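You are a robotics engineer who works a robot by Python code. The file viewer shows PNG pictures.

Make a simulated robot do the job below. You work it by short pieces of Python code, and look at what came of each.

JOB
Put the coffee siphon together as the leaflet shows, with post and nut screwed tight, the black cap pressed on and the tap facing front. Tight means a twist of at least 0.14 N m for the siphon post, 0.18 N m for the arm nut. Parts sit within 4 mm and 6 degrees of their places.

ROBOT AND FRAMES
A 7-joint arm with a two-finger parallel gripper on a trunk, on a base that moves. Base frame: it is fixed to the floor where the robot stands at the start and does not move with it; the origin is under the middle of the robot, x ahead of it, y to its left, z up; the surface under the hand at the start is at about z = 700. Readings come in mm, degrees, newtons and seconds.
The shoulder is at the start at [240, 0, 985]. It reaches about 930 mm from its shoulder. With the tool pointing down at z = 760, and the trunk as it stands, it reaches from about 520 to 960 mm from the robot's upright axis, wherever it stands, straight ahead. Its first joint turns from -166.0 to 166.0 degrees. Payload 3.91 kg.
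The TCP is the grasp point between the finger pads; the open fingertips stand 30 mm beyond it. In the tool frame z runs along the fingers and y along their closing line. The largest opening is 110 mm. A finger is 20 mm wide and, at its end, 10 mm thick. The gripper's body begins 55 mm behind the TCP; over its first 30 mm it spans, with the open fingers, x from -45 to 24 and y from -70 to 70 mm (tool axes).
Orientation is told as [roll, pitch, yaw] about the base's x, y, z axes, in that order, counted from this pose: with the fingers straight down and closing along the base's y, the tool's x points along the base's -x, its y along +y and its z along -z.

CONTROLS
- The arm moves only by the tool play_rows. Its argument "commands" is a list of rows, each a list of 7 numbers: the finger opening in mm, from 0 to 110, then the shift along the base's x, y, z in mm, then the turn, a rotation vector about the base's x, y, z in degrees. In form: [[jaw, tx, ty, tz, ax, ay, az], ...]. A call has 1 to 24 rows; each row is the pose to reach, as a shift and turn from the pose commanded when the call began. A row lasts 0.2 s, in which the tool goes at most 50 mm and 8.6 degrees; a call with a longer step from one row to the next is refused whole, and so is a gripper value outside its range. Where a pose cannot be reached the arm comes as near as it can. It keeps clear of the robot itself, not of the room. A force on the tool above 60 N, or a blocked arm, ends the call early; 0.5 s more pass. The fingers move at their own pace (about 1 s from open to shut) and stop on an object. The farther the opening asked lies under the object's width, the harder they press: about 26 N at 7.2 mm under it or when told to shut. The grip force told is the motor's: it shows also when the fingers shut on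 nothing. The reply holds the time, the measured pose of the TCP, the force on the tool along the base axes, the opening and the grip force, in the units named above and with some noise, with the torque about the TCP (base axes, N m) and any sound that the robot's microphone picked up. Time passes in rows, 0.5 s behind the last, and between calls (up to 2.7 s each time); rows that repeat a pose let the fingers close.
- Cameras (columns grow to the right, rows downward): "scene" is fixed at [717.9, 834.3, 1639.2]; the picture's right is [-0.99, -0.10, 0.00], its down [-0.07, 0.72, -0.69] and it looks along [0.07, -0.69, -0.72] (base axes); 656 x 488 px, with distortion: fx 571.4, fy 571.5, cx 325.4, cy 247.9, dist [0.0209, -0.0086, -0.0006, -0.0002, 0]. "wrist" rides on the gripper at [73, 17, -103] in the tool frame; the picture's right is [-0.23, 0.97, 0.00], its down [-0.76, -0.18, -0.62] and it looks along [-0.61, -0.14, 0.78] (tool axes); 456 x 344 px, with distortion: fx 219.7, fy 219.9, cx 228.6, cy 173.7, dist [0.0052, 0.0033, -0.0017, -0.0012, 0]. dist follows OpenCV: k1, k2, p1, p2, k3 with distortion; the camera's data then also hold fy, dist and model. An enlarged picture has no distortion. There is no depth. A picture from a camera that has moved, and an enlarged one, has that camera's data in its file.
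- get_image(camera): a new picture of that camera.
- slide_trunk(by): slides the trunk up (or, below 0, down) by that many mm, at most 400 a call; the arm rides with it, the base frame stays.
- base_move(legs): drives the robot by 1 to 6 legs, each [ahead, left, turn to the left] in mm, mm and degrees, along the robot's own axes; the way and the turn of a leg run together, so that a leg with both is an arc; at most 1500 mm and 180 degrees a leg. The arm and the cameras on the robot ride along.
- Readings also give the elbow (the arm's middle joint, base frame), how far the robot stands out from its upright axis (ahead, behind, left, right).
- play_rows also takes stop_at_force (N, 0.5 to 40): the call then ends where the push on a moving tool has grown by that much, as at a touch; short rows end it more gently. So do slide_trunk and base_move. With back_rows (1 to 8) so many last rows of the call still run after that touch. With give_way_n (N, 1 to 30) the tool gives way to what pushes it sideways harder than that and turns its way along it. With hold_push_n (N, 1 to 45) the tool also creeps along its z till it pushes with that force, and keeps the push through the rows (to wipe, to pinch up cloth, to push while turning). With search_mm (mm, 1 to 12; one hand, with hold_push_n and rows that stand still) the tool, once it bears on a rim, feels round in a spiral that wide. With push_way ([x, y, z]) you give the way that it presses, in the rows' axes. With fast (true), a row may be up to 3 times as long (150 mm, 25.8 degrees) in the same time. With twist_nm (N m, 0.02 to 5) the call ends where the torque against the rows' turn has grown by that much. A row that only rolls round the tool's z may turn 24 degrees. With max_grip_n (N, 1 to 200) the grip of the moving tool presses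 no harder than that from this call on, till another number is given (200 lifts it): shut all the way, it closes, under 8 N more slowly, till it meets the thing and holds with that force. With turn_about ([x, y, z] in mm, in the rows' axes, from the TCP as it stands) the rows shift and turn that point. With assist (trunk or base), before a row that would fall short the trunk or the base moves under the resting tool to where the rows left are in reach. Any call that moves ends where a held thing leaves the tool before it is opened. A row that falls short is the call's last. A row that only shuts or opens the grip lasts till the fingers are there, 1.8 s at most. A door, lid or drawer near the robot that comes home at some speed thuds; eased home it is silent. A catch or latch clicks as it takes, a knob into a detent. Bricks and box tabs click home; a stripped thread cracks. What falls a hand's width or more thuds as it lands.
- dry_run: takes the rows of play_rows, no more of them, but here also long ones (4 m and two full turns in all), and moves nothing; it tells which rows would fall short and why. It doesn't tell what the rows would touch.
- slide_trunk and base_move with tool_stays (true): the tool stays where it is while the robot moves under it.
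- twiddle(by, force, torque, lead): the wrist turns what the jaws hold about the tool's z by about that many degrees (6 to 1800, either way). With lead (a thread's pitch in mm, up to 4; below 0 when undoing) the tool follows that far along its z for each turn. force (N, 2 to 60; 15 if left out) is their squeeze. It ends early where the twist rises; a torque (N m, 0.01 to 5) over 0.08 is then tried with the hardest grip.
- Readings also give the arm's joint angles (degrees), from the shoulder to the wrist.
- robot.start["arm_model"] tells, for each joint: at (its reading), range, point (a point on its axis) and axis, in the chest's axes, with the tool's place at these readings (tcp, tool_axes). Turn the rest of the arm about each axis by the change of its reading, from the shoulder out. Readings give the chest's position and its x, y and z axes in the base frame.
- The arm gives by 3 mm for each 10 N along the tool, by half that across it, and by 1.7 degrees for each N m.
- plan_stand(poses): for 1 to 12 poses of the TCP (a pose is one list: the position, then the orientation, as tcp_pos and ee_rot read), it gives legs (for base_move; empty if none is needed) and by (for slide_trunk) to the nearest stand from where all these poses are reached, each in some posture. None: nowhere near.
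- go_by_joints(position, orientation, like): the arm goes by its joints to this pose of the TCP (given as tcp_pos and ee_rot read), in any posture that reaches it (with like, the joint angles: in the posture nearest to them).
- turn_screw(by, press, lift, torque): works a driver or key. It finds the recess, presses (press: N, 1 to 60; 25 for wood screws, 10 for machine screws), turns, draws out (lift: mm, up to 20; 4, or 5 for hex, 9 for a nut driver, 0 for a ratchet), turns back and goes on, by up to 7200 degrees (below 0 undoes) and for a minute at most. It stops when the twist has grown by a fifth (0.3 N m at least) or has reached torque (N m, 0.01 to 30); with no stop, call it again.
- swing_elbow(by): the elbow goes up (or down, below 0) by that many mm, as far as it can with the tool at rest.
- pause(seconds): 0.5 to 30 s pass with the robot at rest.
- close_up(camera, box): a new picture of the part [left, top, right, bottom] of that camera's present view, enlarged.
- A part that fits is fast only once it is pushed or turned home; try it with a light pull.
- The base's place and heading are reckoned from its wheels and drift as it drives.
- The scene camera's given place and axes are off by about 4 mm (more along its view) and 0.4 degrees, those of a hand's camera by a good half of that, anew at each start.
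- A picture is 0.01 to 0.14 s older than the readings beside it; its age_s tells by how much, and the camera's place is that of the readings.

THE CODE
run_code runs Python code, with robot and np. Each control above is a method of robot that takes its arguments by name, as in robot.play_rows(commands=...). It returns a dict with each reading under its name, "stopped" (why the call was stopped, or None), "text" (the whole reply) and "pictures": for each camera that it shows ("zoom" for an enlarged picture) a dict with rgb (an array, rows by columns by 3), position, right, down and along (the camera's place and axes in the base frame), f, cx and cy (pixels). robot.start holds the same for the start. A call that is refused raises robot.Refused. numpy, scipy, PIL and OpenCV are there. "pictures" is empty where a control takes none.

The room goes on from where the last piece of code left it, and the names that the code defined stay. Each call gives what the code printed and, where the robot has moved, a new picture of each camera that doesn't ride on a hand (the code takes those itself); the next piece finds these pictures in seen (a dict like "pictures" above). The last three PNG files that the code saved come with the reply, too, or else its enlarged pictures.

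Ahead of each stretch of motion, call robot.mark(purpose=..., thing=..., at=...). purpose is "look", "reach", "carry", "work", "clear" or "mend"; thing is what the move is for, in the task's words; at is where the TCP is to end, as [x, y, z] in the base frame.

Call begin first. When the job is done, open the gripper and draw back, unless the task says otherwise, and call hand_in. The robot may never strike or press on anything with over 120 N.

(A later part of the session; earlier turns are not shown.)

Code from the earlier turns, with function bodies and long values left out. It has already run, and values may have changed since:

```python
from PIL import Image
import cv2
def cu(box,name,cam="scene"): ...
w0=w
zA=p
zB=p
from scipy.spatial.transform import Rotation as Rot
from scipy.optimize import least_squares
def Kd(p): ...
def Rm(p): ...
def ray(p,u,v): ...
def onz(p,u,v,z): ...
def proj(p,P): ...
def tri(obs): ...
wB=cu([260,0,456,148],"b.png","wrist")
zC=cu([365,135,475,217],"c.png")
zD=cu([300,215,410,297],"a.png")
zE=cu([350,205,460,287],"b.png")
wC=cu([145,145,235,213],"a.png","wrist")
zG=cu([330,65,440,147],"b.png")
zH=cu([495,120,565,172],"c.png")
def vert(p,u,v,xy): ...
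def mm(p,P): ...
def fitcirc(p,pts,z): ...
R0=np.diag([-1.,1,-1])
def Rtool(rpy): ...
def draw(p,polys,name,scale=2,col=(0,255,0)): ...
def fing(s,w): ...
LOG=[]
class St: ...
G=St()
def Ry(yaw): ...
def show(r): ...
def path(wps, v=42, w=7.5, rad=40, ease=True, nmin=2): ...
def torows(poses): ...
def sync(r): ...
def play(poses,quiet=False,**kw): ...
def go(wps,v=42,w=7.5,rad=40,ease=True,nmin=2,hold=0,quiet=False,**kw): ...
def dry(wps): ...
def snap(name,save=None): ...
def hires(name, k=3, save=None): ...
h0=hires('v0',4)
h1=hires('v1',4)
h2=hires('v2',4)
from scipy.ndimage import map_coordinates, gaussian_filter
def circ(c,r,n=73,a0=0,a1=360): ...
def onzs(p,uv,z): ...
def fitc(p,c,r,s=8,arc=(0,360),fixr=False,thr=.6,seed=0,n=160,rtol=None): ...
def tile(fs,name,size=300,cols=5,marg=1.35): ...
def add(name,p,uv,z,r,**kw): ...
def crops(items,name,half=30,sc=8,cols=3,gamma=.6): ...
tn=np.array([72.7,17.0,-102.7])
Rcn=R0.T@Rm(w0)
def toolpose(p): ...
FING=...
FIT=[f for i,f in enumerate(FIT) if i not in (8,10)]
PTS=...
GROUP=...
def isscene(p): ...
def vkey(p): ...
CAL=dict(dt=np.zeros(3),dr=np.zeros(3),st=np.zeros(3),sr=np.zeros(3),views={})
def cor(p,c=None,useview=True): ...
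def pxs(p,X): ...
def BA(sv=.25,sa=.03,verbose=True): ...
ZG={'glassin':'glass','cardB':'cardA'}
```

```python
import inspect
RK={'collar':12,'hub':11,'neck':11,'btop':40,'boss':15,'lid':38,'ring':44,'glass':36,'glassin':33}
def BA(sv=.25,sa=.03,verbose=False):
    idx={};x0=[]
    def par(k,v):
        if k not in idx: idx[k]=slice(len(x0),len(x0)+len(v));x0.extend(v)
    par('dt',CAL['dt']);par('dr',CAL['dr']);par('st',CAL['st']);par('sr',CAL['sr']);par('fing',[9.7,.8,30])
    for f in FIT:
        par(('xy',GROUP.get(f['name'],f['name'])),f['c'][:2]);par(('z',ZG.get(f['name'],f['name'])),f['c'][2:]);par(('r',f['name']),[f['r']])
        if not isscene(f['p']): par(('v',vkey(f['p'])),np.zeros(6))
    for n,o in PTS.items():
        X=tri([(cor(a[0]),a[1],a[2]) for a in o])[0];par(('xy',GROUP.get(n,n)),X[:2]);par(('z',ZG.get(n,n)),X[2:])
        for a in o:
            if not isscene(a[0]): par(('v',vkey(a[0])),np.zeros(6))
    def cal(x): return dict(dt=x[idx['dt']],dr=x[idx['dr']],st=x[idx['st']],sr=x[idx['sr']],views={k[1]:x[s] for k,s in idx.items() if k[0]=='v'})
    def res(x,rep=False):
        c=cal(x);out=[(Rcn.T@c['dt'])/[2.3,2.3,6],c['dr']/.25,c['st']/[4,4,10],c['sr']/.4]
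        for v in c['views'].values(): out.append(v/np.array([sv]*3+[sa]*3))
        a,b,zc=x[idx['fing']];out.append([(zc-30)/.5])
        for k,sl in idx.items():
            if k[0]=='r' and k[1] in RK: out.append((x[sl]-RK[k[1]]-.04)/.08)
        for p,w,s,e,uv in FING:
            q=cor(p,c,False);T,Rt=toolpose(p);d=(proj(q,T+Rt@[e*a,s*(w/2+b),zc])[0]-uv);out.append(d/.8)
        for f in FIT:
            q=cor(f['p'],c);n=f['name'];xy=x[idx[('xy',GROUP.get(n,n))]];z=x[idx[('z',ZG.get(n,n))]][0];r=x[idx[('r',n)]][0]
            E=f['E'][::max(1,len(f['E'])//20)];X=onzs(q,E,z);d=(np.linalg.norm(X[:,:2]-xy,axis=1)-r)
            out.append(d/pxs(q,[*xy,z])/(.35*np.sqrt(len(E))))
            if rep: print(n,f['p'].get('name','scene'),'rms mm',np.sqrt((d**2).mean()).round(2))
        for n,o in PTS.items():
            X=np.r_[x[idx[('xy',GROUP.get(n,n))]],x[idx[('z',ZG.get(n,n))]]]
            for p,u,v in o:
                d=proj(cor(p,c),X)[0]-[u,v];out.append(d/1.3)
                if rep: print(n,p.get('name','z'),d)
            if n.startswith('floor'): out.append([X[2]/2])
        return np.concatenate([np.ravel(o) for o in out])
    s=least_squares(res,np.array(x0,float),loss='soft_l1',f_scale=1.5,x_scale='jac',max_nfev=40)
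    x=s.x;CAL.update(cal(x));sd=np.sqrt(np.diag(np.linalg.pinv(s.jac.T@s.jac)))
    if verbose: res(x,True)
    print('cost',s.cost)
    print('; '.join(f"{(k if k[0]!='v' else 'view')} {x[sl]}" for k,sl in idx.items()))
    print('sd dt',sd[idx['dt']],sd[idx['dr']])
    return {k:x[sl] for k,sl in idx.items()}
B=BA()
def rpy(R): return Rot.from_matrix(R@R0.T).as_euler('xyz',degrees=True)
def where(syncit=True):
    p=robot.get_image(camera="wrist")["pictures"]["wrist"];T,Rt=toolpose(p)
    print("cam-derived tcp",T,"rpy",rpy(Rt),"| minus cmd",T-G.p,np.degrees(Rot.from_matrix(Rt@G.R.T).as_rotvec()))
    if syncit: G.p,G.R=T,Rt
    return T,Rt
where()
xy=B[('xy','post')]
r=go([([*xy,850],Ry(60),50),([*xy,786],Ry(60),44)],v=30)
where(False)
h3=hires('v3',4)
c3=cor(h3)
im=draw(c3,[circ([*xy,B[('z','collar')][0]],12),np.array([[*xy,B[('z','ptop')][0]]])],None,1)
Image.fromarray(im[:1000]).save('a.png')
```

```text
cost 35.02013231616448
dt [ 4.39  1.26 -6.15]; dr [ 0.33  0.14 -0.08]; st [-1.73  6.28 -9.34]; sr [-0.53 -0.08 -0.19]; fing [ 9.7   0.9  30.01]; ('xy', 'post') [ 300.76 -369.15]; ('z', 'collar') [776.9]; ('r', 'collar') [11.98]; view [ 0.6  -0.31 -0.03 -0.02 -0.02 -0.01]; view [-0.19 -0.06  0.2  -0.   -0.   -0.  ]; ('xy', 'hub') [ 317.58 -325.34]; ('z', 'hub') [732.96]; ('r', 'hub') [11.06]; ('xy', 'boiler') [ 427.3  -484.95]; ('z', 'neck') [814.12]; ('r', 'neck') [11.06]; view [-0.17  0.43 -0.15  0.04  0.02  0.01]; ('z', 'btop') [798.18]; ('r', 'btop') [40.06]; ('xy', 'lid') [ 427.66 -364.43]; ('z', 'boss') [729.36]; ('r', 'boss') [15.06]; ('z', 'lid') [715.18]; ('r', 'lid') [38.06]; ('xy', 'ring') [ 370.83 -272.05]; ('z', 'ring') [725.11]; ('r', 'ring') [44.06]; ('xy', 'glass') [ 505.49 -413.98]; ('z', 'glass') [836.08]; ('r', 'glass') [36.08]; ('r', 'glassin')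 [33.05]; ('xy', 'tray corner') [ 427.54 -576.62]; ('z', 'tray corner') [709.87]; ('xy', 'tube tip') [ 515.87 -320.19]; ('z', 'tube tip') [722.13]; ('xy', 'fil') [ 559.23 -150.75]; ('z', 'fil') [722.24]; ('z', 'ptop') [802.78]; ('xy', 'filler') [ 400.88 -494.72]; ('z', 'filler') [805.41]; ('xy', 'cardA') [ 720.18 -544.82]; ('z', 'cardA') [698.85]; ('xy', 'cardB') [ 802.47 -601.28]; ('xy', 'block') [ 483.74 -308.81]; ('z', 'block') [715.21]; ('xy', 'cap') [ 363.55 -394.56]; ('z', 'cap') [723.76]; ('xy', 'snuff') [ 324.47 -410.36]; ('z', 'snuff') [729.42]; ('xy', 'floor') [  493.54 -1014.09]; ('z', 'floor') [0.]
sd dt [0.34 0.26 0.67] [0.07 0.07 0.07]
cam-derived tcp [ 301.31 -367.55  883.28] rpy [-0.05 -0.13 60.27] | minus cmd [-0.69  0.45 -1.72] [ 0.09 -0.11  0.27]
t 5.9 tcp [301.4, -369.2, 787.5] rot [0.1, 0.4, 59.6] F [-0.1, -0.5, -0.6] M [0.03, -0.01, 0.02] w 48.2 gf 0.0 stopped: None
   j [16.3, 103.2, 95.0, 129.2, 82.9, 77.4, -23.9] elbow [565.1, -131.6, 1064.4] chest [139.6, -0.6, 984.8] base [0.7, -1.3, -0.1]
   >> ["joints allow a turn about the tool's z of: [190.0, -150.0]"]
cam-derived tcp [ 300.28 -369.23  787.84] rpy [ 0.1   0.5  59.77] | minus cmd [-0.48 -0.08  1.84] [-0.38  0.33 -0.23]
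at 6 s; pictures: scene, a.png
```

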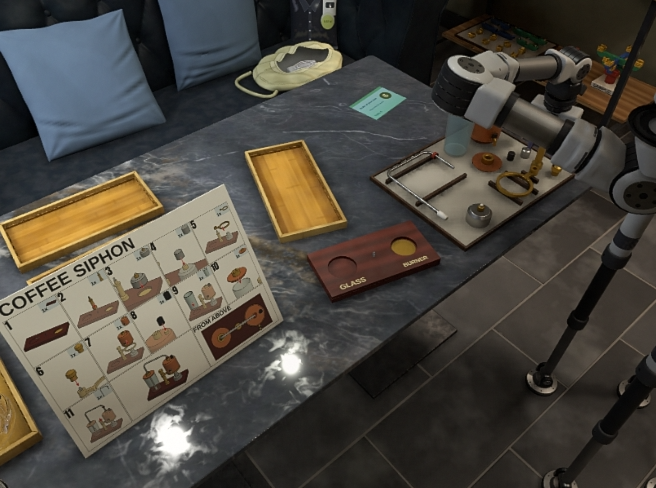

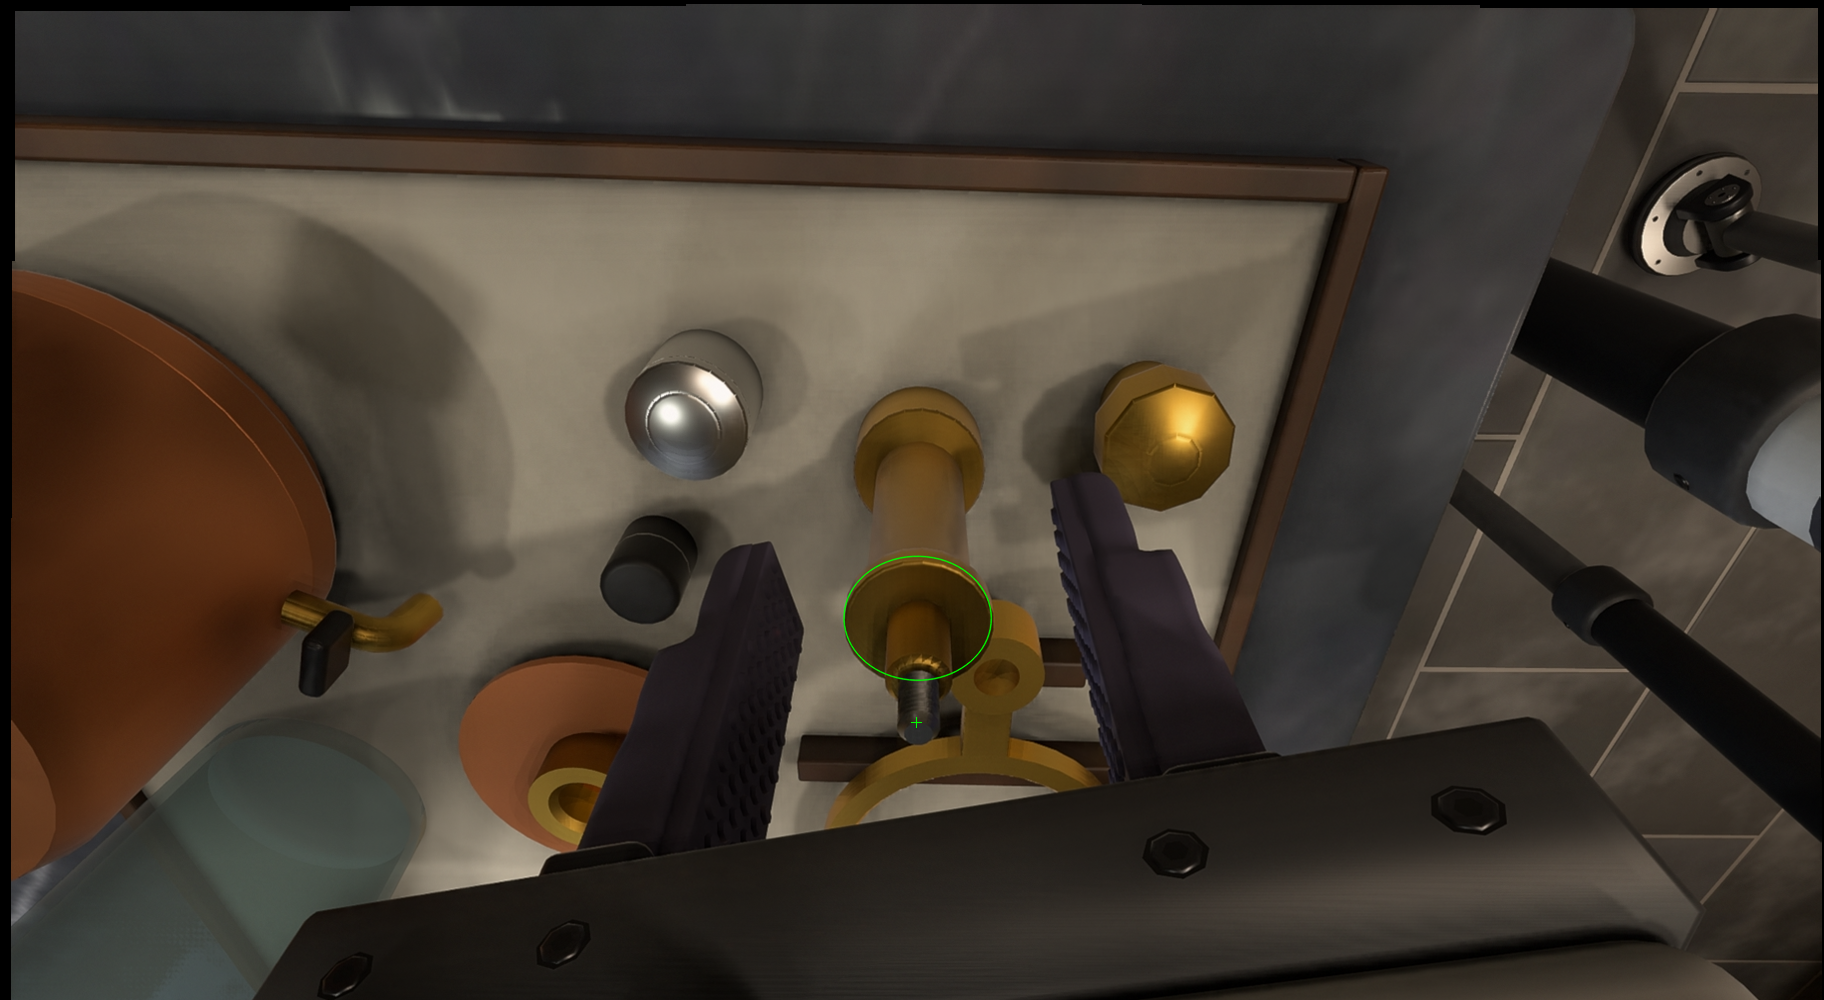

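```python
print(h3['position'],G.last['pictures'].keys())
for k,p in G.last['pictures'].items(): print(k,p['position'],p['age_s'])
for i in range(3):
    p=robot.get_image(camera="wrist")["pictures"]["wrist"]; print(p['position'],p['along']*100,p['age_s'])
for p in LOG: print(p['name'],p['Rt'].T@(p['position']-p['tcp']),rpy(toolpose(p)[1]),rpy(p['Rt']))
n0=len(FIT)
def addc(name,p,uv,z,r,**kw):
    q=cor(p);f=fitc(q,onz(q,*uv,z),r,**kw);f['name']=name;f['p']=p;f['q']=q;FIT.append(f);print(name,p.get('name','scene'),f['c'],round(f['r'],2),round(f['n'],2));return f
def tileq(fs,name,**kw): tile([dict(f,p=f.get('q',f['p'])) for f in fs],name,**kw)
addc('collar',h3,(918,623),777,12,s=5)
addc('hub',h3,(996,677),733,11,s=5)
addc('boss',h3,(582,805),729.4,15,s=5)
addc('lid',h3,(590,765),715,38,s=8)
addc('pfoot',h3,(919,470),714,14,s=6)
addc('pfoot',h2,(918,326),714,14,s=5)
addc('snufftop',h3,(683,425),727,7,s=5)
addc('snufftop',h2,(755,287),727,7,s=5)
addc('snufftop',h1,(850,271),727,7,s=4)
tileq(FIT[n0:],'a.png')
crops([(h3,918,725),(h2,917,440),(h1,951,212),(h3,1176,459),(h2,1093,308),(h3,1385,172),(h2,1237,110),(h3,640,590)],'b.png',half=40,sc=5,cols=4)
```

```text
[ 249.6 -422.8  891.2] dict_keys([])
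[ 249.6 -422.8  891.2] [ 42.46  44.77 -78.7 ] 0.014
[ 249.6 -422.8  891.2] [ 42.46  44.77 -78.7 ] 0.014
[ 249.6 -422.8  891.2] [ 42.46  44.77 -78.7 ] 0.014
v0 [  72.8   16.2 -102.5] [0. 0. 0.] [0. 0. 0.]
v1 [  72.72   17.8  -102.73] [ 0.07 -0.07  0.14] [ 0.  -0.1  0. ]
v2 [  72.16   17.08 -100.81] [-0.05 -0.13 60.27] [-0.1 -0.3 60.2]
v3 [  73.17   17.73 -103.16] [ 0.1   0.5  59.77] [ 0.1  0.4 59.6]
collar v3 [ 301.22 -368.4   777.  ] 12.2 0.76
hub v3 [ 317.83 -324.52  733.  ] 11.15 0.73
boss v3 [ 429.12 -364.12  729.4 ] 15.28 0.63
lid v3 [ 430.3  -364.56  715.  ] 37.61 0.26
pfoot v3 [ 302.15 -367.63  714.  ] 14.4 0.72
pfoot v2 [ 301.72 -368.35  714.  ] 14.06 0.8
snufftop v3 [ 325.98 -410.64  727.  ] 7.13 0.87
snufftop v2 [ 325.36 -410.54  727.  ] 7.55 0.96
snufftop v1 [ 325.07 -411.1   727.  ] 7.67 0.91
at 6 s; pictures: a.png, b.png
```

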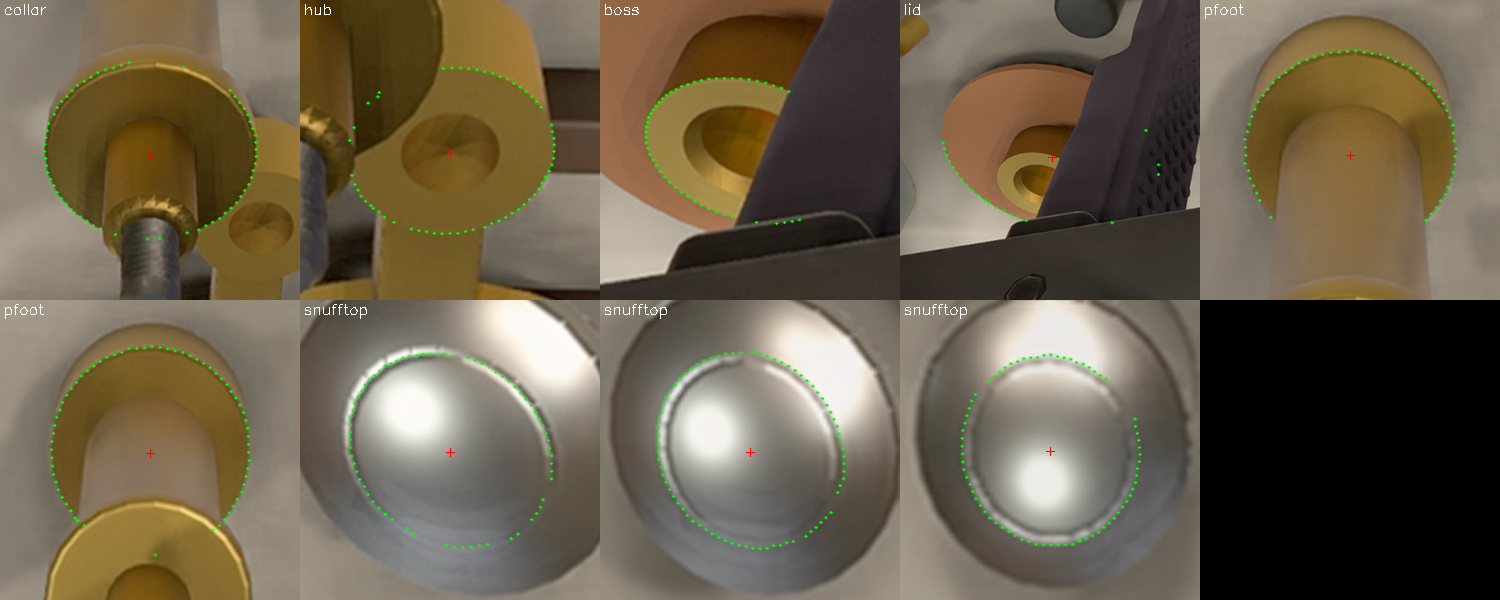

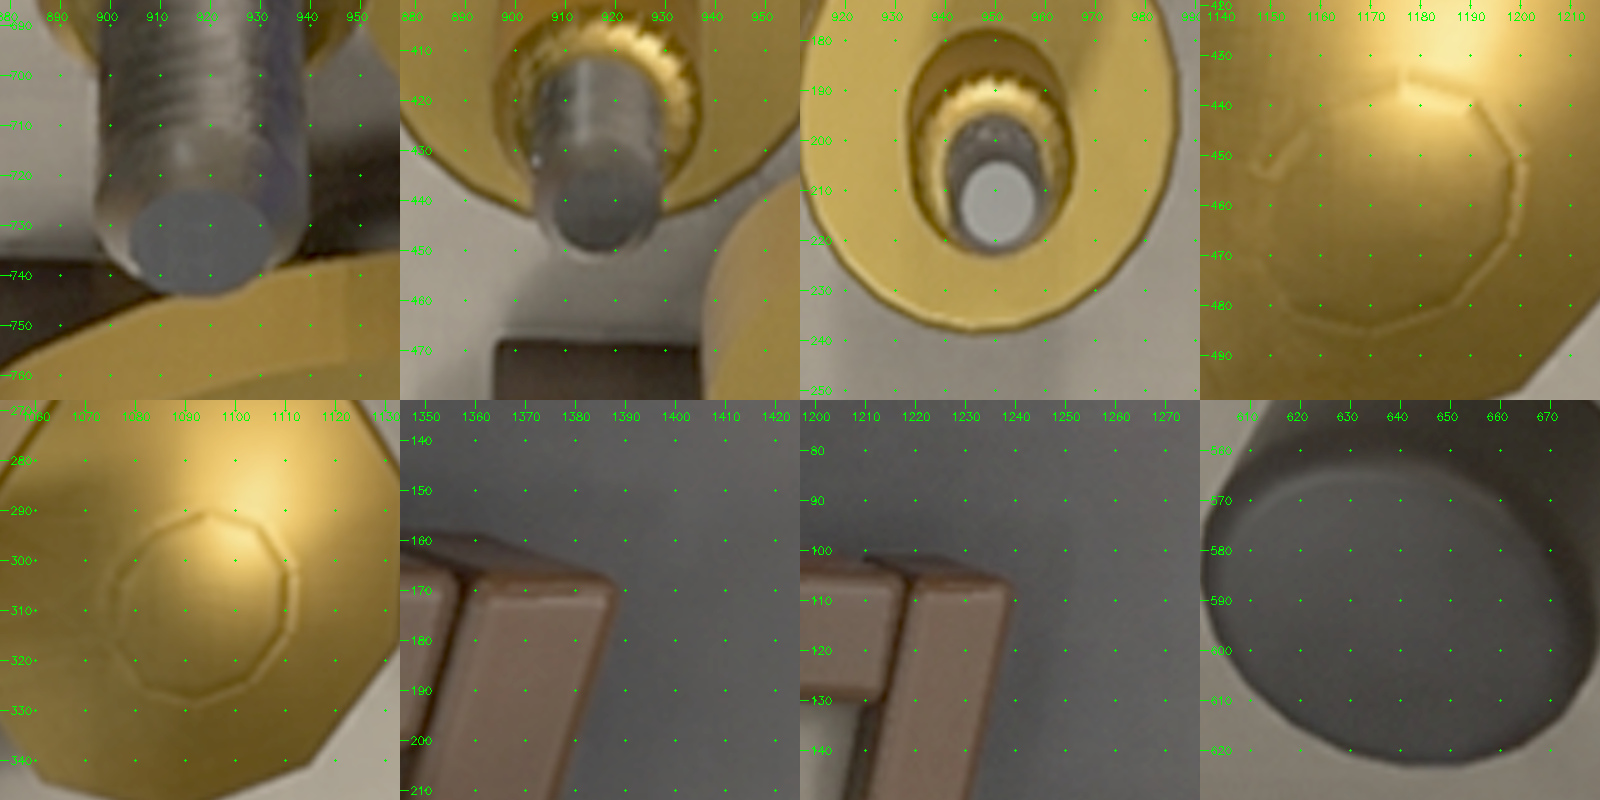

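```python
FIT=[f for f in FIT if f['name']!='snufftop' and not(f['name']=='lid' and f['p'] is h3) and not (f['name']=='collar' and f['p'] is h1)]
GROUP['pfoot']='post';RK['pfoot']=14
PTS['ptop']=[(h1,950.5,212.3),(h2,916.7,441.5),(h3,918.3,733.5)]
PTS['nut']=[(h2,1093.3,309.5),(h3,1173.5,460)]
PTS['tc2']=[(h2,1238.5,107),(h3,1387.5,170)]
PTS['cap'].append((h3,638,592.5));PTS['snuff'].append((h3,683,425))
B=BA(sv=.7,sa=.08,verbose=False)
T,Rt=toolpose(h3);v=CAL['views'][vkey(h3)]
print(v)
q=cor(h3,useview=False);q2=cor(h3)
for z in (B[('z','ptop')][0],B[('z','collar')][0],704):
    X=np.r_[B[('xy','post')],z]; Xc=Rm(q2).T@(X-q2['position']); Xt=Rt.T@(q['position']+Rm(q)@Xc-T); print(z,Xt)
```

```text
cost 31.979023698568373
dt [ 4.39  0.94 -6.1 ]; dr [ 0.25  0.14 -0.16]; st [-0.51  6.04 -8.13]; sr [-0.54 -0.07 -0.31]; fing [ 9.71  0.87 30.01]; ('xy', 'post') [ 300.53 -369.23]; ('z', 'collar') [778.18]; ('r', 'collar') [12.02]; view [-0.41 -0.05  1.15 -0.03  0.01 -0.04]; ('xy', 'hub') [ 317.12 -325.54]; ('z', 'hub') [734.18]; ('r', 'hub') [11.05]; view [ 0.52 -0.52  0.03 -0.04 -0.01 -0.03]; ('xy', 'boiler') [ 427.09 -484.88]; ('z', 'neck') [814.85]; ('r', 'neck') [11.04]; view [-0.3   0.32 -0.03  0.04  0.04  0.03]; ('z', 'btop') [798.88]; ('r', 'btop') [40.04]; ('xy', 'lid') [ 427.09 -364.45]; ('z', 'boss') [730.37]; ('r', 'boss') [15.05]; ('z', 'lid') [716.23]; ('r', 'lid') [38.03]; ('xy', 'ring') [ 370.21 -272.28]; ('z', 'ring') [726.24]; ('r', 'ring') [44.04]; ('xy', 'glass') [ 505.03 -413.92]; ('z', 'glass') [836.82]; ('r', 'glass') [36.05]; ('r', 'glassin') [33.02]; view [ 0.21  0.09 -0.96  0.05 -0.01  0.01]; ('z', 'pfoot') [719.05]; ('r', 'pfoot') [13.95]; ('xy', 'tray corner') [ 427.43 -576.54]; ('z', 'tray corner') [710.36]; ('xy', 'tube tip') [ 515.15 -320.16]; ('z',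 'tube tip') [723.04]; ('xy', 'fil') [ 558.25 -150.86]; ('z', 'fil') [723.16]; ('z', 'ptop') [804.78]; ('xy', 'filler') [ 400.72 -494.68]; ('z', 'filler') [806.12]; ('xy', 'cardA') [ 719.43 -543.97]; ('z', 'cardA') [699.59]; ('xy', 'cardB') [ 801.63 -600.12]; ('xy', 'block') [ 483.06 -308.82]; ('z', 'block') [716.2]; ('xy', 'cap') [ 363.53 -394.13]; ('z', 'cap') [725.73]; ('xy', 'snuff') [ 323.99 -410.86]; ('z', 'snuff') [730.2]; ('xy', 'floor') [  493.91 -1012.64]; ('z', 'floor') [0.]; ('xy', 'nut') [ 258.17 -343.41]; ('z', 'nut') [736.4]; ('xy', 'tc2') [ 200.98 -351.03]; ('z', 'tc2') [711.54]
sd dt [0.37 0.26 0.72] [0.07 0.09 0.07]
[ 0.21  0.09 -0.96  0.05 -0.01  0.01]
804.7763254538123 [  0.29  -0.09 -17.84]
778.1756085205338 [ 0.08 -0.14  8.76]
704 [-0.51 -0.29 82.93]
at 6 s; pictures: none, as the robot has not moved
```

```python
G.p=G.p+[0.69,-0.45,1.72];G.R=Rot.from_rotvec(np.radians([-.09,.11,-.27])).as_matrix()@G.R
def grip(j,**kw): return play([(G.p.copy(),G.R.copy(),float(j))],**kw)
r=grip(0)
h4=hires('v4',4)
print("stud",tri([(cor(h1),1735,799),(cor(zD),440,222)]),tri([(cor(h1),1718,786),(cor(zD),438,246)]))
print("corner",tri([(cor(h1),1525,706),(cor(zE),359,90)]))
crops([(h1,1730,795),(zD,440,235),(h4,918,600)],'a.png',half=150,sc=2)
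```

```text
t 6.5 tcp [301.4, -369.1, 787.8] rot [0.1, 0.4, 59.6] F [-0.3, 0.6, -0.9] M [-0.03, -0.02, 0.01] w 23.3 gf 25.8 stopped: None
   j [16.3, 103.2, 95.0, 129.2, 82.8, 77.5, -23.9] elbow [565.1, -131.6, 1064.4] chest [139.6, -0.6, 984.8] base [0.7, -1.3, -0.1]
   >> ['mean force: [0.14, -0.19, -0.31]', "joints allow a turn about the tool's z of: [190.0, -150.0]"]
stud (array([700.65,   1.89, 732.45]), array([0.54, 0.54])) (array([701.25,   1.67, 720.19]), array([0.39, 0.39]))
corner (array([ 619.5 , -117.88,  718.98]), array([3.95, 3.95]))
at 7 s; pictures: scene, a.png
```

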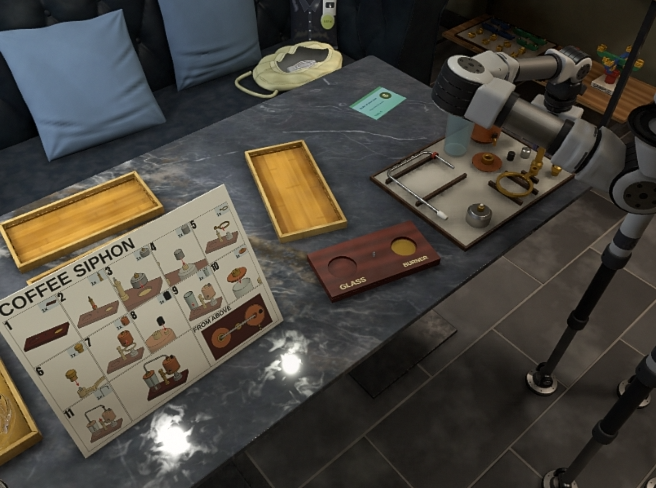

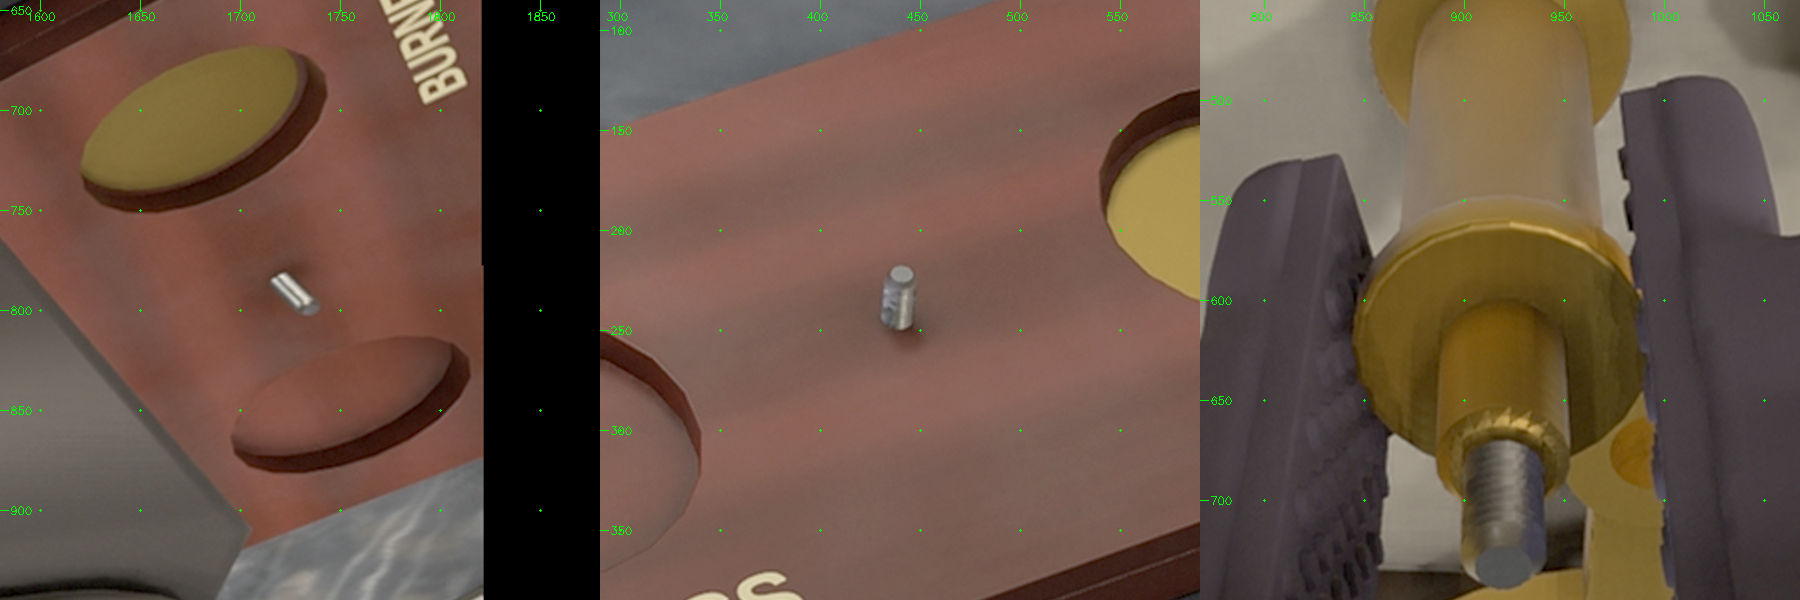

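```python
wps=[([303,-367,860],Ry(85)),([560,-125,885],Ry(165)),([701,2,872],Ry(220))]
print(dry(wps))
ps=path(wps,v=44,w=8.2,rad=45);print(len(ps))
robot.mark(purpose="carry",thing="siphon post",at=[701,2,815])
r=play(ps)
where(False)
h5=hires('v5',4)
Image.fromarray(h5['rgb'][:1000]).save('a.png')
```

```text
every row is in reach
21
t 8.3 tcp [346.8, -322.7, 864.4] rot [0.0, -0.1, 99.1] F [0.3, 0.0, -0.5] M [0.0, 0.0, 0.03] w 0.0 gf 20.1 stopped: stopped in row 7: the held thing left the tool; the commanded pose is now the measured one
   j [2.3, 107.3, 81.9, 133.1, 71.8, 83.9, -54.8] elbow [580.5, -49.6, 1096.0] chest [139.7, -0.1, 985.2] base [0.6, -1.4, -0.1]
   >> ["joints allow a turn about the tool's z of: [230.0, -120.0]", 'stopped in row 7: the held thing left the tool; the commanded pose is now the measured one']
cam-derived tcp [ 346.9  -323.63  865.18] rpy [ 0.06  0.16 99.12] | minus cmd [ 0.1  -0.93  0.78] [-0.27  0.02  0.02]
at 8 s; pictures: scene, a.png
```

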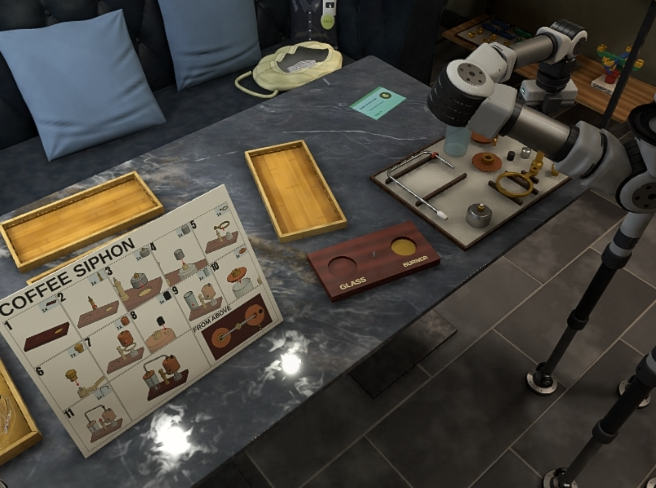

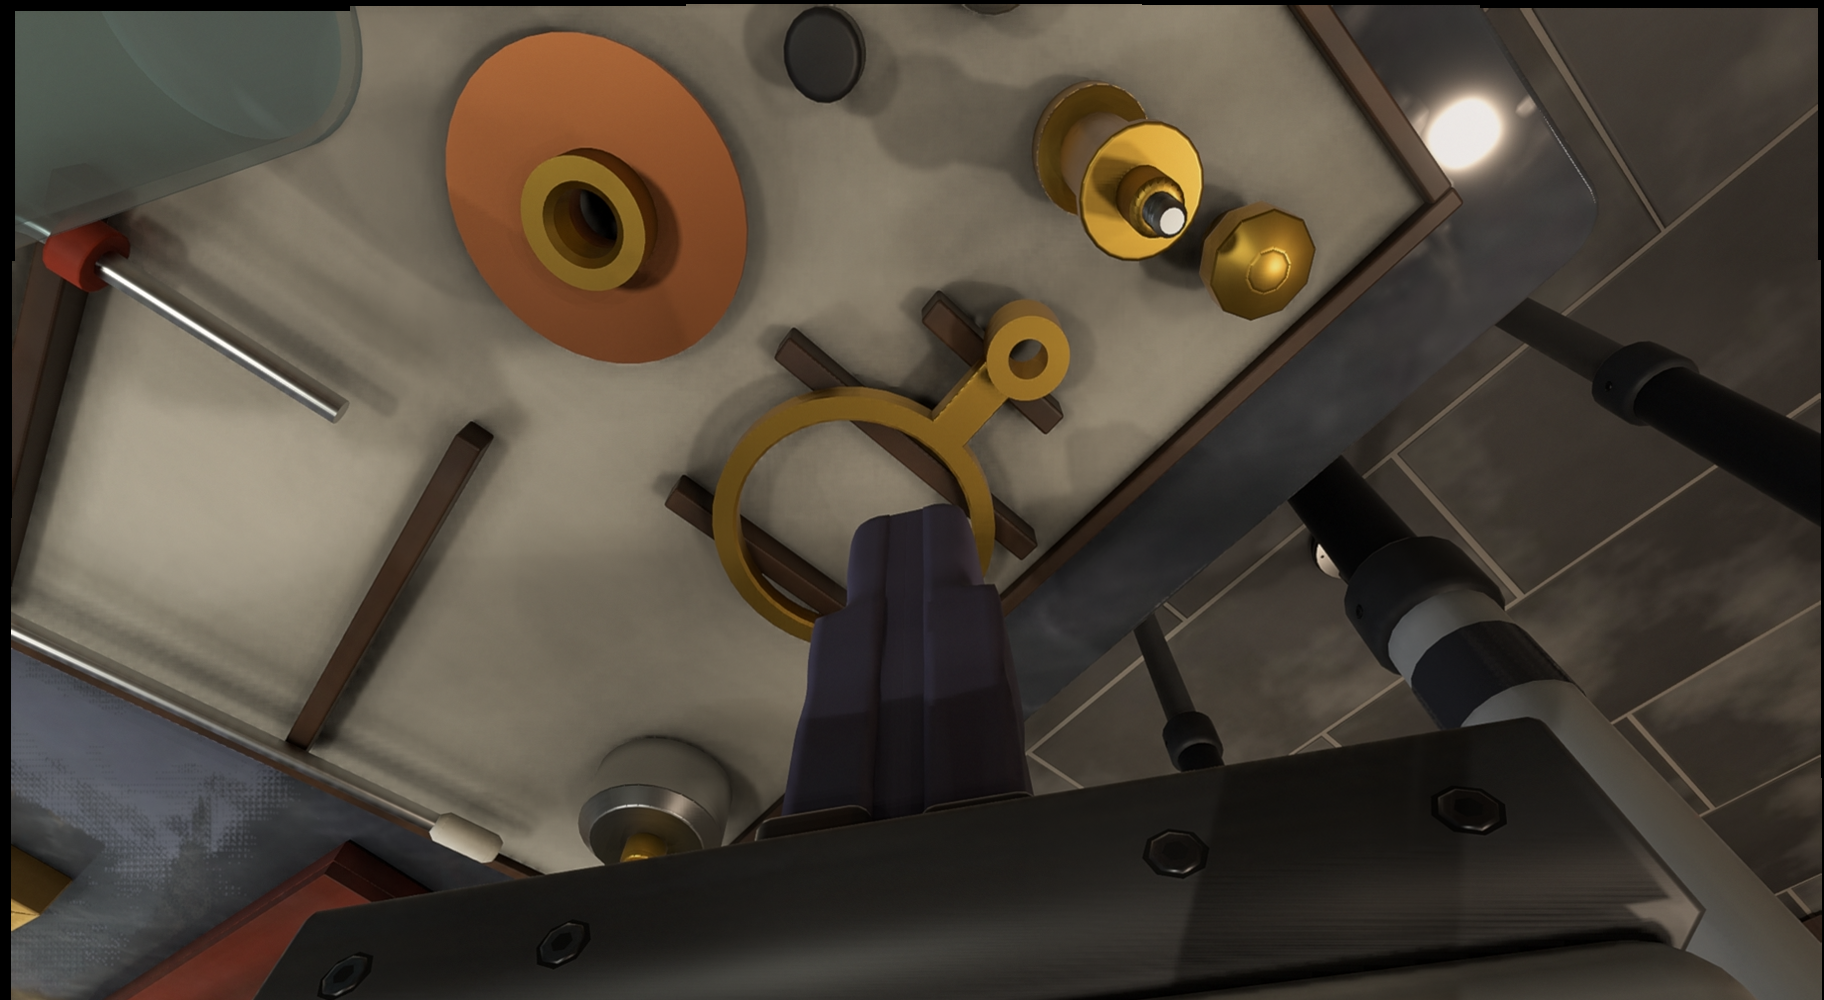

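```python
print(r['text'])
c5=cor(h5)
f1=fitc(c5,onz(c5,1142,190,778.2),12,s=6);print(f1['c'],f1['r'],f1['n'])
print(onz(c5,1172,220,804.8))
f2=fitc(c5,onz(c5,1028,357,734.2),11,s=6);print(f2['c'],f2['r'],f2['n'])
f3=fitc(c5,onz(c5,1093,152,719),14,s=6);print(f3['c'],f3['r'],f3['n'])
print('nut',onz(c5,1270,271,736.4))
tile([f1,f2,f3],'a.png',cols=3,size=450)
zH2=cu([505,125,575,177],"b.png")
```

```text
time: 8.3
tcp_pos: [346.8, -322.7, 864.4]
ee_rot: [0.0, -0.1, 99.1]
contact_force: [0.3, 0.0, -0.5]
torque: [0.0, 0.0, 0.03]
gripper_width: 0.0
grip_force: 20.1
joint angles: [2.3, 107.3, 81.9, 133.1, 71.8, 83.9, -54.8]
elbow: [580.5, -49.6, 1096.0]
joints allow a turn about the tool's z of: [230.0, -120.0]
trunk travel left (down, up): [-500.0, 182.0]
robot x, y, heading: [0.6, -1.4, -0.1]
stands out: [657.0, 340.0, 340.0, 425.0]
chest position: [139.7, -0.1, 985.2]
chest axes: [[1.0, 0.0, -0.0002], [0.0, 1.0, -0.0009], [0.0002, 0.0009, 1.0]]
stopped in row 7: the held thing left the tool; the commanded pose is now the measured one
[ 300.26 -370.05  778.2 ] 11.715110620248474 0.8875
[ 300.3  -369.81  804.8 ]
[ 317.89 -325.46  734.2 ] 11.081694929735304 0.975
[ 300.54 -369.86  719.  ] 13.827146262634665 0.70625
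nut [ 258.09 -343.58  736.4 ]
at 8 s; pictures: a.png, b.png
```

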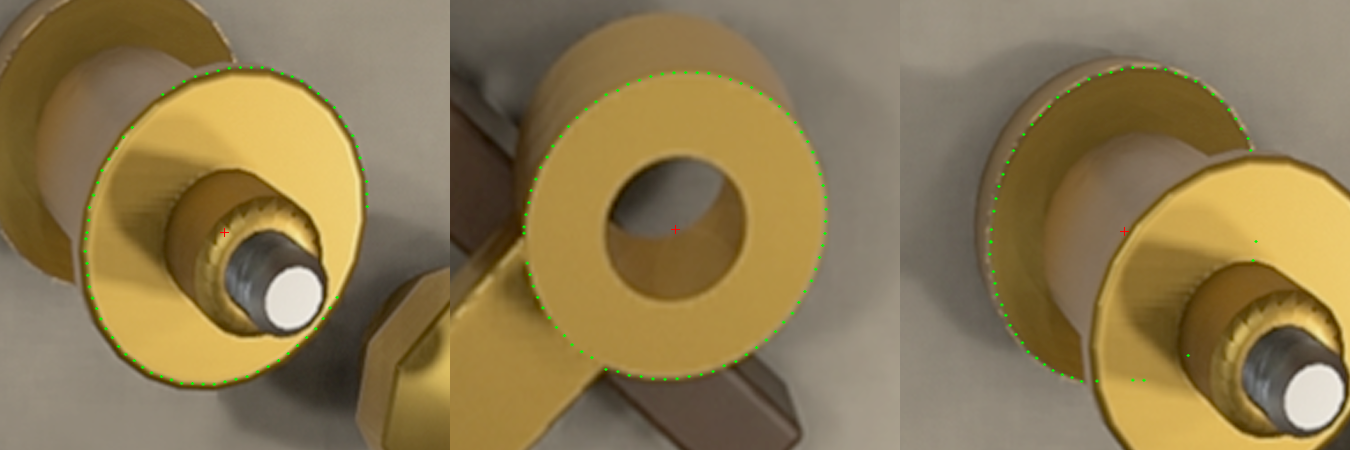

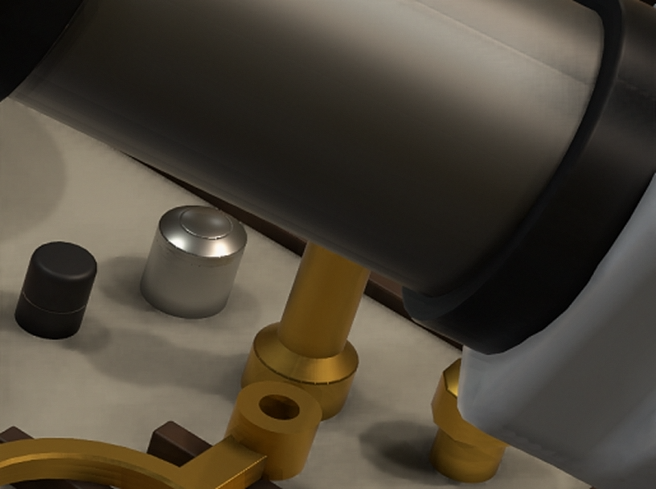

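```python
robot.mark(purpose="mend",thing="siphon post",at=[300.4,-369.7,778])
xy=np.array([300.4,-369.7])
r=go([([*xy,855],Ry(100),46),([*xy,778],Ry(100),46)],v=32,rad=25)
where(False)
h6=hires('v6',4);c6=cor(h6)
f1=fitc(c6,[*xy,778.2],12,s=8);T,Rt=toolpose(h6);print(f1['c'],f1['r'],f1['n'],Rt.T@(f1['c']-T))
Image.fromarray(h6['rgb'][200:900,500:1400]).save('a.png')
```

```text
t 9.9 tcp [299.1, -372.6, 779.3] rot [0.0, 0.1, 100.2] F [0.8, -0.6, -0.2] M [-0.01, 0.0, 0.0] w 45.9 gf 0.1 stopped: None
   j [17.8, 103.7, 97.1, 128.3, 83.6, 76.1, -64.5] elbow [560.8, -139.9, 1068.1] chest [139.6, -0.6, 985.2] base [0.7, -1.3, -0.1]
   >> ["joints allow a turn about the tool's z of: [230.0, -110.0]"]
cam-derived tcp [ 298.83 -372.66  777.88] rpy [ -0.01   0.18 100.04] | minus cmd [-1.57 -2.96 -0.12] [-0.17 -0.04  0.04]
[ 300.11 -368.65  778.2 ] 12.003135992316148 0.71875 [-3.73 -1.97 -0.34]
at 10 s; pictures: scene, a.png
```

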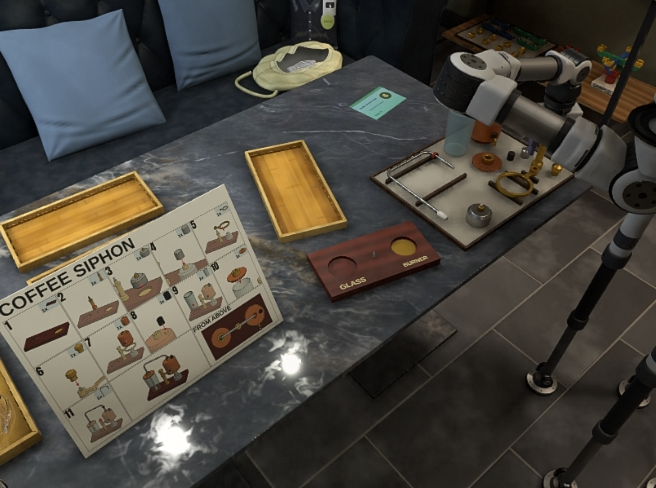

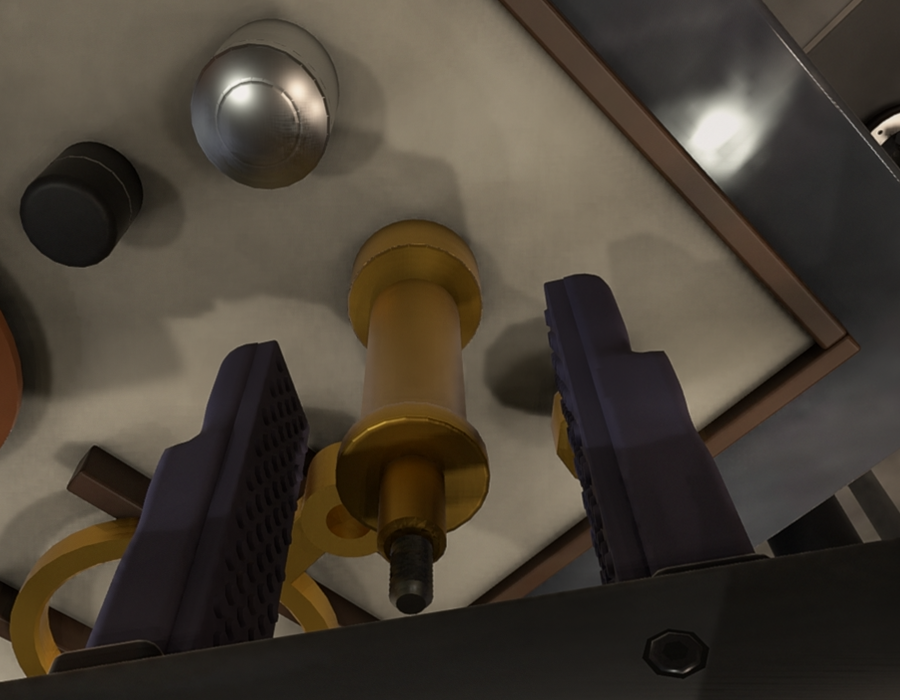

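```python
G.p=np.array([299.0,-372.6,778.5])
tp=np.array([300.3,-369.0,778.5])
r=play([(tp,G.R.copy(),46.),(tp,G.R.copy(),46.),(tp,G.R.copy(),0.),(tp,G.R.copy(),0.),(tp,G.R.copy(),0.)])
where(False)
h7=hires('v7',4)
r=play([(tp+[0,0,d],G.R.copy(),0.) for d in (2,4,6,8,8,8,8)],stop_at_force=10)
h8=hires('v8',4)
Image.fromarray(np.hstack([h7['rgb'][300:900,650:1200],h8['rgb'][300:900,650:1200]])).save('a.png')
```

```text
t 11.5 tcp [299.3, -369.1, 779.5] rot [0.0, 0.2, 100.2] F [0.3, -0.3, -0.6] M [-0.01, -0.04, 0.01] w 23.1 gf 25.7 stopped: None
   j [17.1, 103.8, 97.0, 129.1, 83.7, 75.9, -64.6] elbow [563.6, -139.9, 1067.3] chest [139.6, -0.6, 985.2] base [0.7, -1.3, -0.1]
   >> ['mean force: [-0.1, 0.13, -0.02]', "joints allow a turn about the tool's z of: [230.0, -110.0]"]
cam-derived tcp [ 299.67 -369.64  778.58] rpy [ -0.01   0.34 100.06] | minus cmd [-0.63 -0.64  0.08] [-0.33 -0.07  0.06]
t 13.1 tcp [299.1, -367.8, 786.6] rot [0.1, 0.2, 100.2] F [0.7, 0.8, -2.3] M [0.02, 0.01, -0.01] w 23.1 gf 25.7 stopped: None
   j [16.6, 104.4, 95.8, 129.3, 82.6, 76.4, -64.3] elbow [562.9, -132.8, 1071.0] chest [139.6, -0.6, 985.2] base [0.7, -1.3, -0.1]
   >> ['mean force: [0.21, 0.14, -1.88]', "joints allow a turn about the tool's z of: [230.0, -110.0]"]
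at 13 s; pictures: scene, a.png
```

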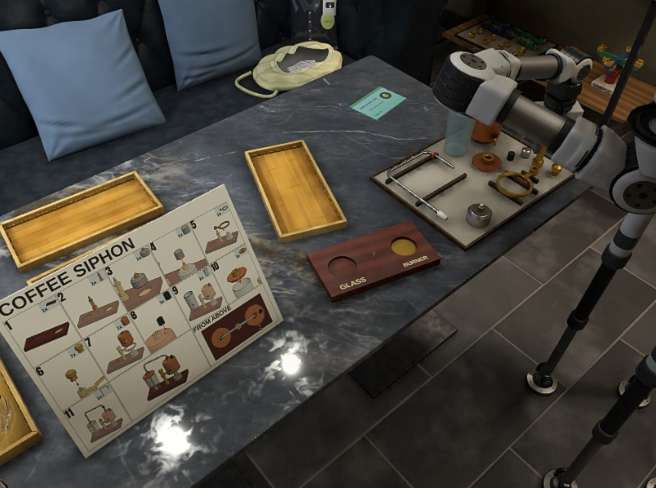

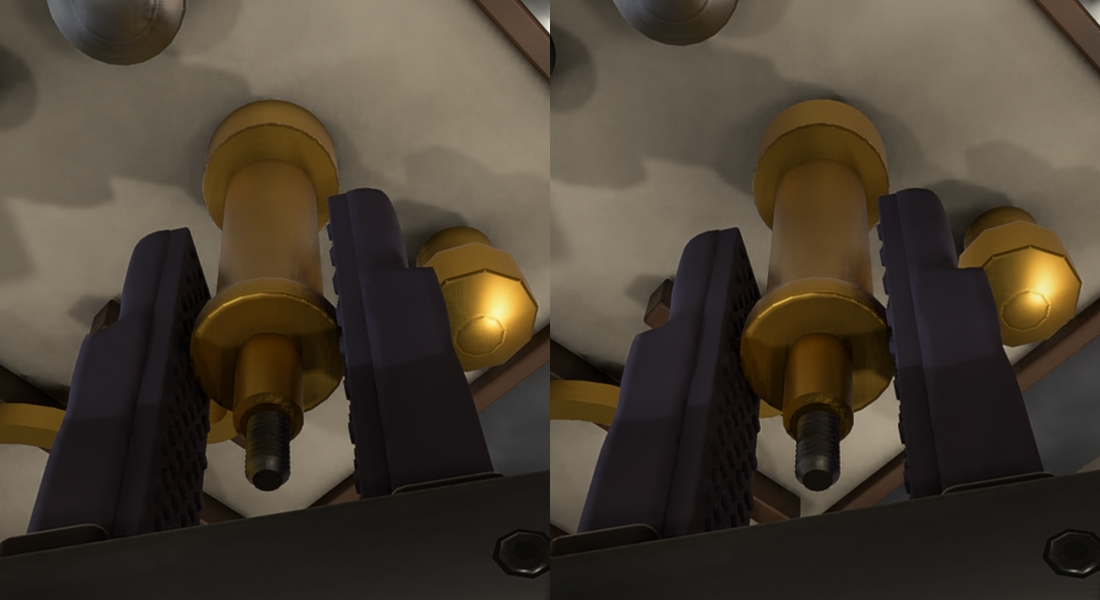

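```python
z1=cu([205,85,265,130],"a.png","wrist")
z2=cu([510,145,560,182],"b.png")
```

```text
at 13 s; pictures: a.png, b.png
```

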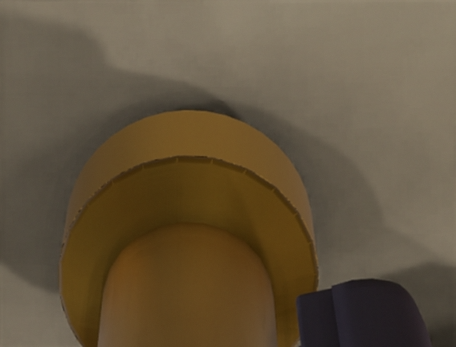

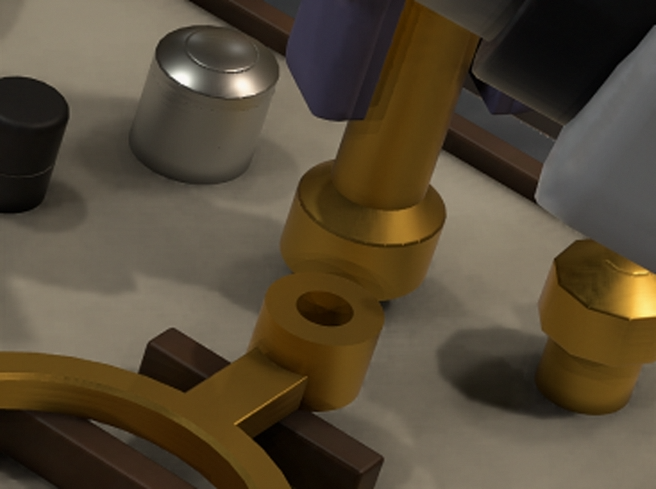

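```python
def intool(p):
    # camera in a frame with the TCP at the origin, tool in the home orientation (x = -tool x, y = tool y, z up)
    q=dict(p);R=R0@Rot.from_rotvec(np.radians(CAL['dr'])).as_matrix()@Rcn
    q.update(position=R0@(tn+CAL['dt']),right=R[:,0],down=R[:,1],along=R[:,2]);q.pop('raw',None);return q
_path=path
def path(wps,v=42,w=7.5,rad=40,ease=True,nmin=2):
    ps=_path(wps,v,w,rad,ease,nmin)
    J=[G.jaw]
    for a in wps: J.append(J[-1] if len(a)<3 or a[2] is None else float(a[2]))
    G2=G.jaw; G.jaw=0.
    seg=[x[2] for x in _path([(a[0],a[1],i+1) for i,a in enumerate(wps)],v,w,rad,ease,nmin)]; G.jaw=G2
    return [(p,R,J[int(np.clip(np.ceil(s-1e-6),1,len(wps)))]) for (p,R,_),s in zip(ps,seg)]
def postinhand(h):
    q=intool(h);a=fitc(q,[0,0,-59.8],14,s=12,arc=(90,270));b=fitc(q,[0,0,-.6],12,s=10)
    print('foot',a['c'],a['r'],a['n'],'collar',b['c'],b['r'],b['n']);return a,b
a,b=postinhand(h8);print(onz(intool(h8),650+816-550,300+480,26))
G.p=G.p+[-.8,.2,.3]
robot.mark(purpose="carry",thing="siphon post",at=[701,2,805])
wps=[([303,-366,850],Ry(112)),([560,-125,875],Ry(175)),([701,2,862],Ry(225))]
ps=path(wps,v=36,w=7.5,rad=40);print(len(ps))
r=play(ps)
where(False)
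h9=hires('v9',4);postinhand(h9)
Image.fromarray(h9['rgb'][:1000]).save('a.png')
```

```text
foot [  0.26   0.17 -59.8 ] 13.804872222301428 0.99375 collar [ 0.62 -0.31 -0.6 ] 11.997697245324865 0.75
[ 0.61 -0.51 26.  ]
20
t 17.5 tcp [701.6, 4.5, 861.4] rot [0.0, 0.0, -134.9] F [0.4, -0.2, -1.6] M [-0.01, 0.05, -0.03] w 23.1 gf 25.7 stopped: None
   j [-57.0, 107.3, 89.7, 110.4, 73.5, 84.3, -97.7] elbow [458.1, 267.7, 1093.0] chest [139.6, -0.6, 985.3] base [0.7, -1.3, -0.1]
   >> ["joints allow a turn about the tool's z of: [270.0, -80.0]"]
cam-derived tcp [702.64   4.57 861.65] rpy [  -0.02   -0.2  -134.8 ] | minus cmd [ 1.64  2.57 -0.35] [-0.13  0.15  0.2 ]
foot [  0.45   0.25 -59.8 ] 14.07472216928487 0.8625 collar [ 0.36 -0.14 -0.6 ] 11.669862261052307 0.65
at 18 s; pictures: scene, a.png
```

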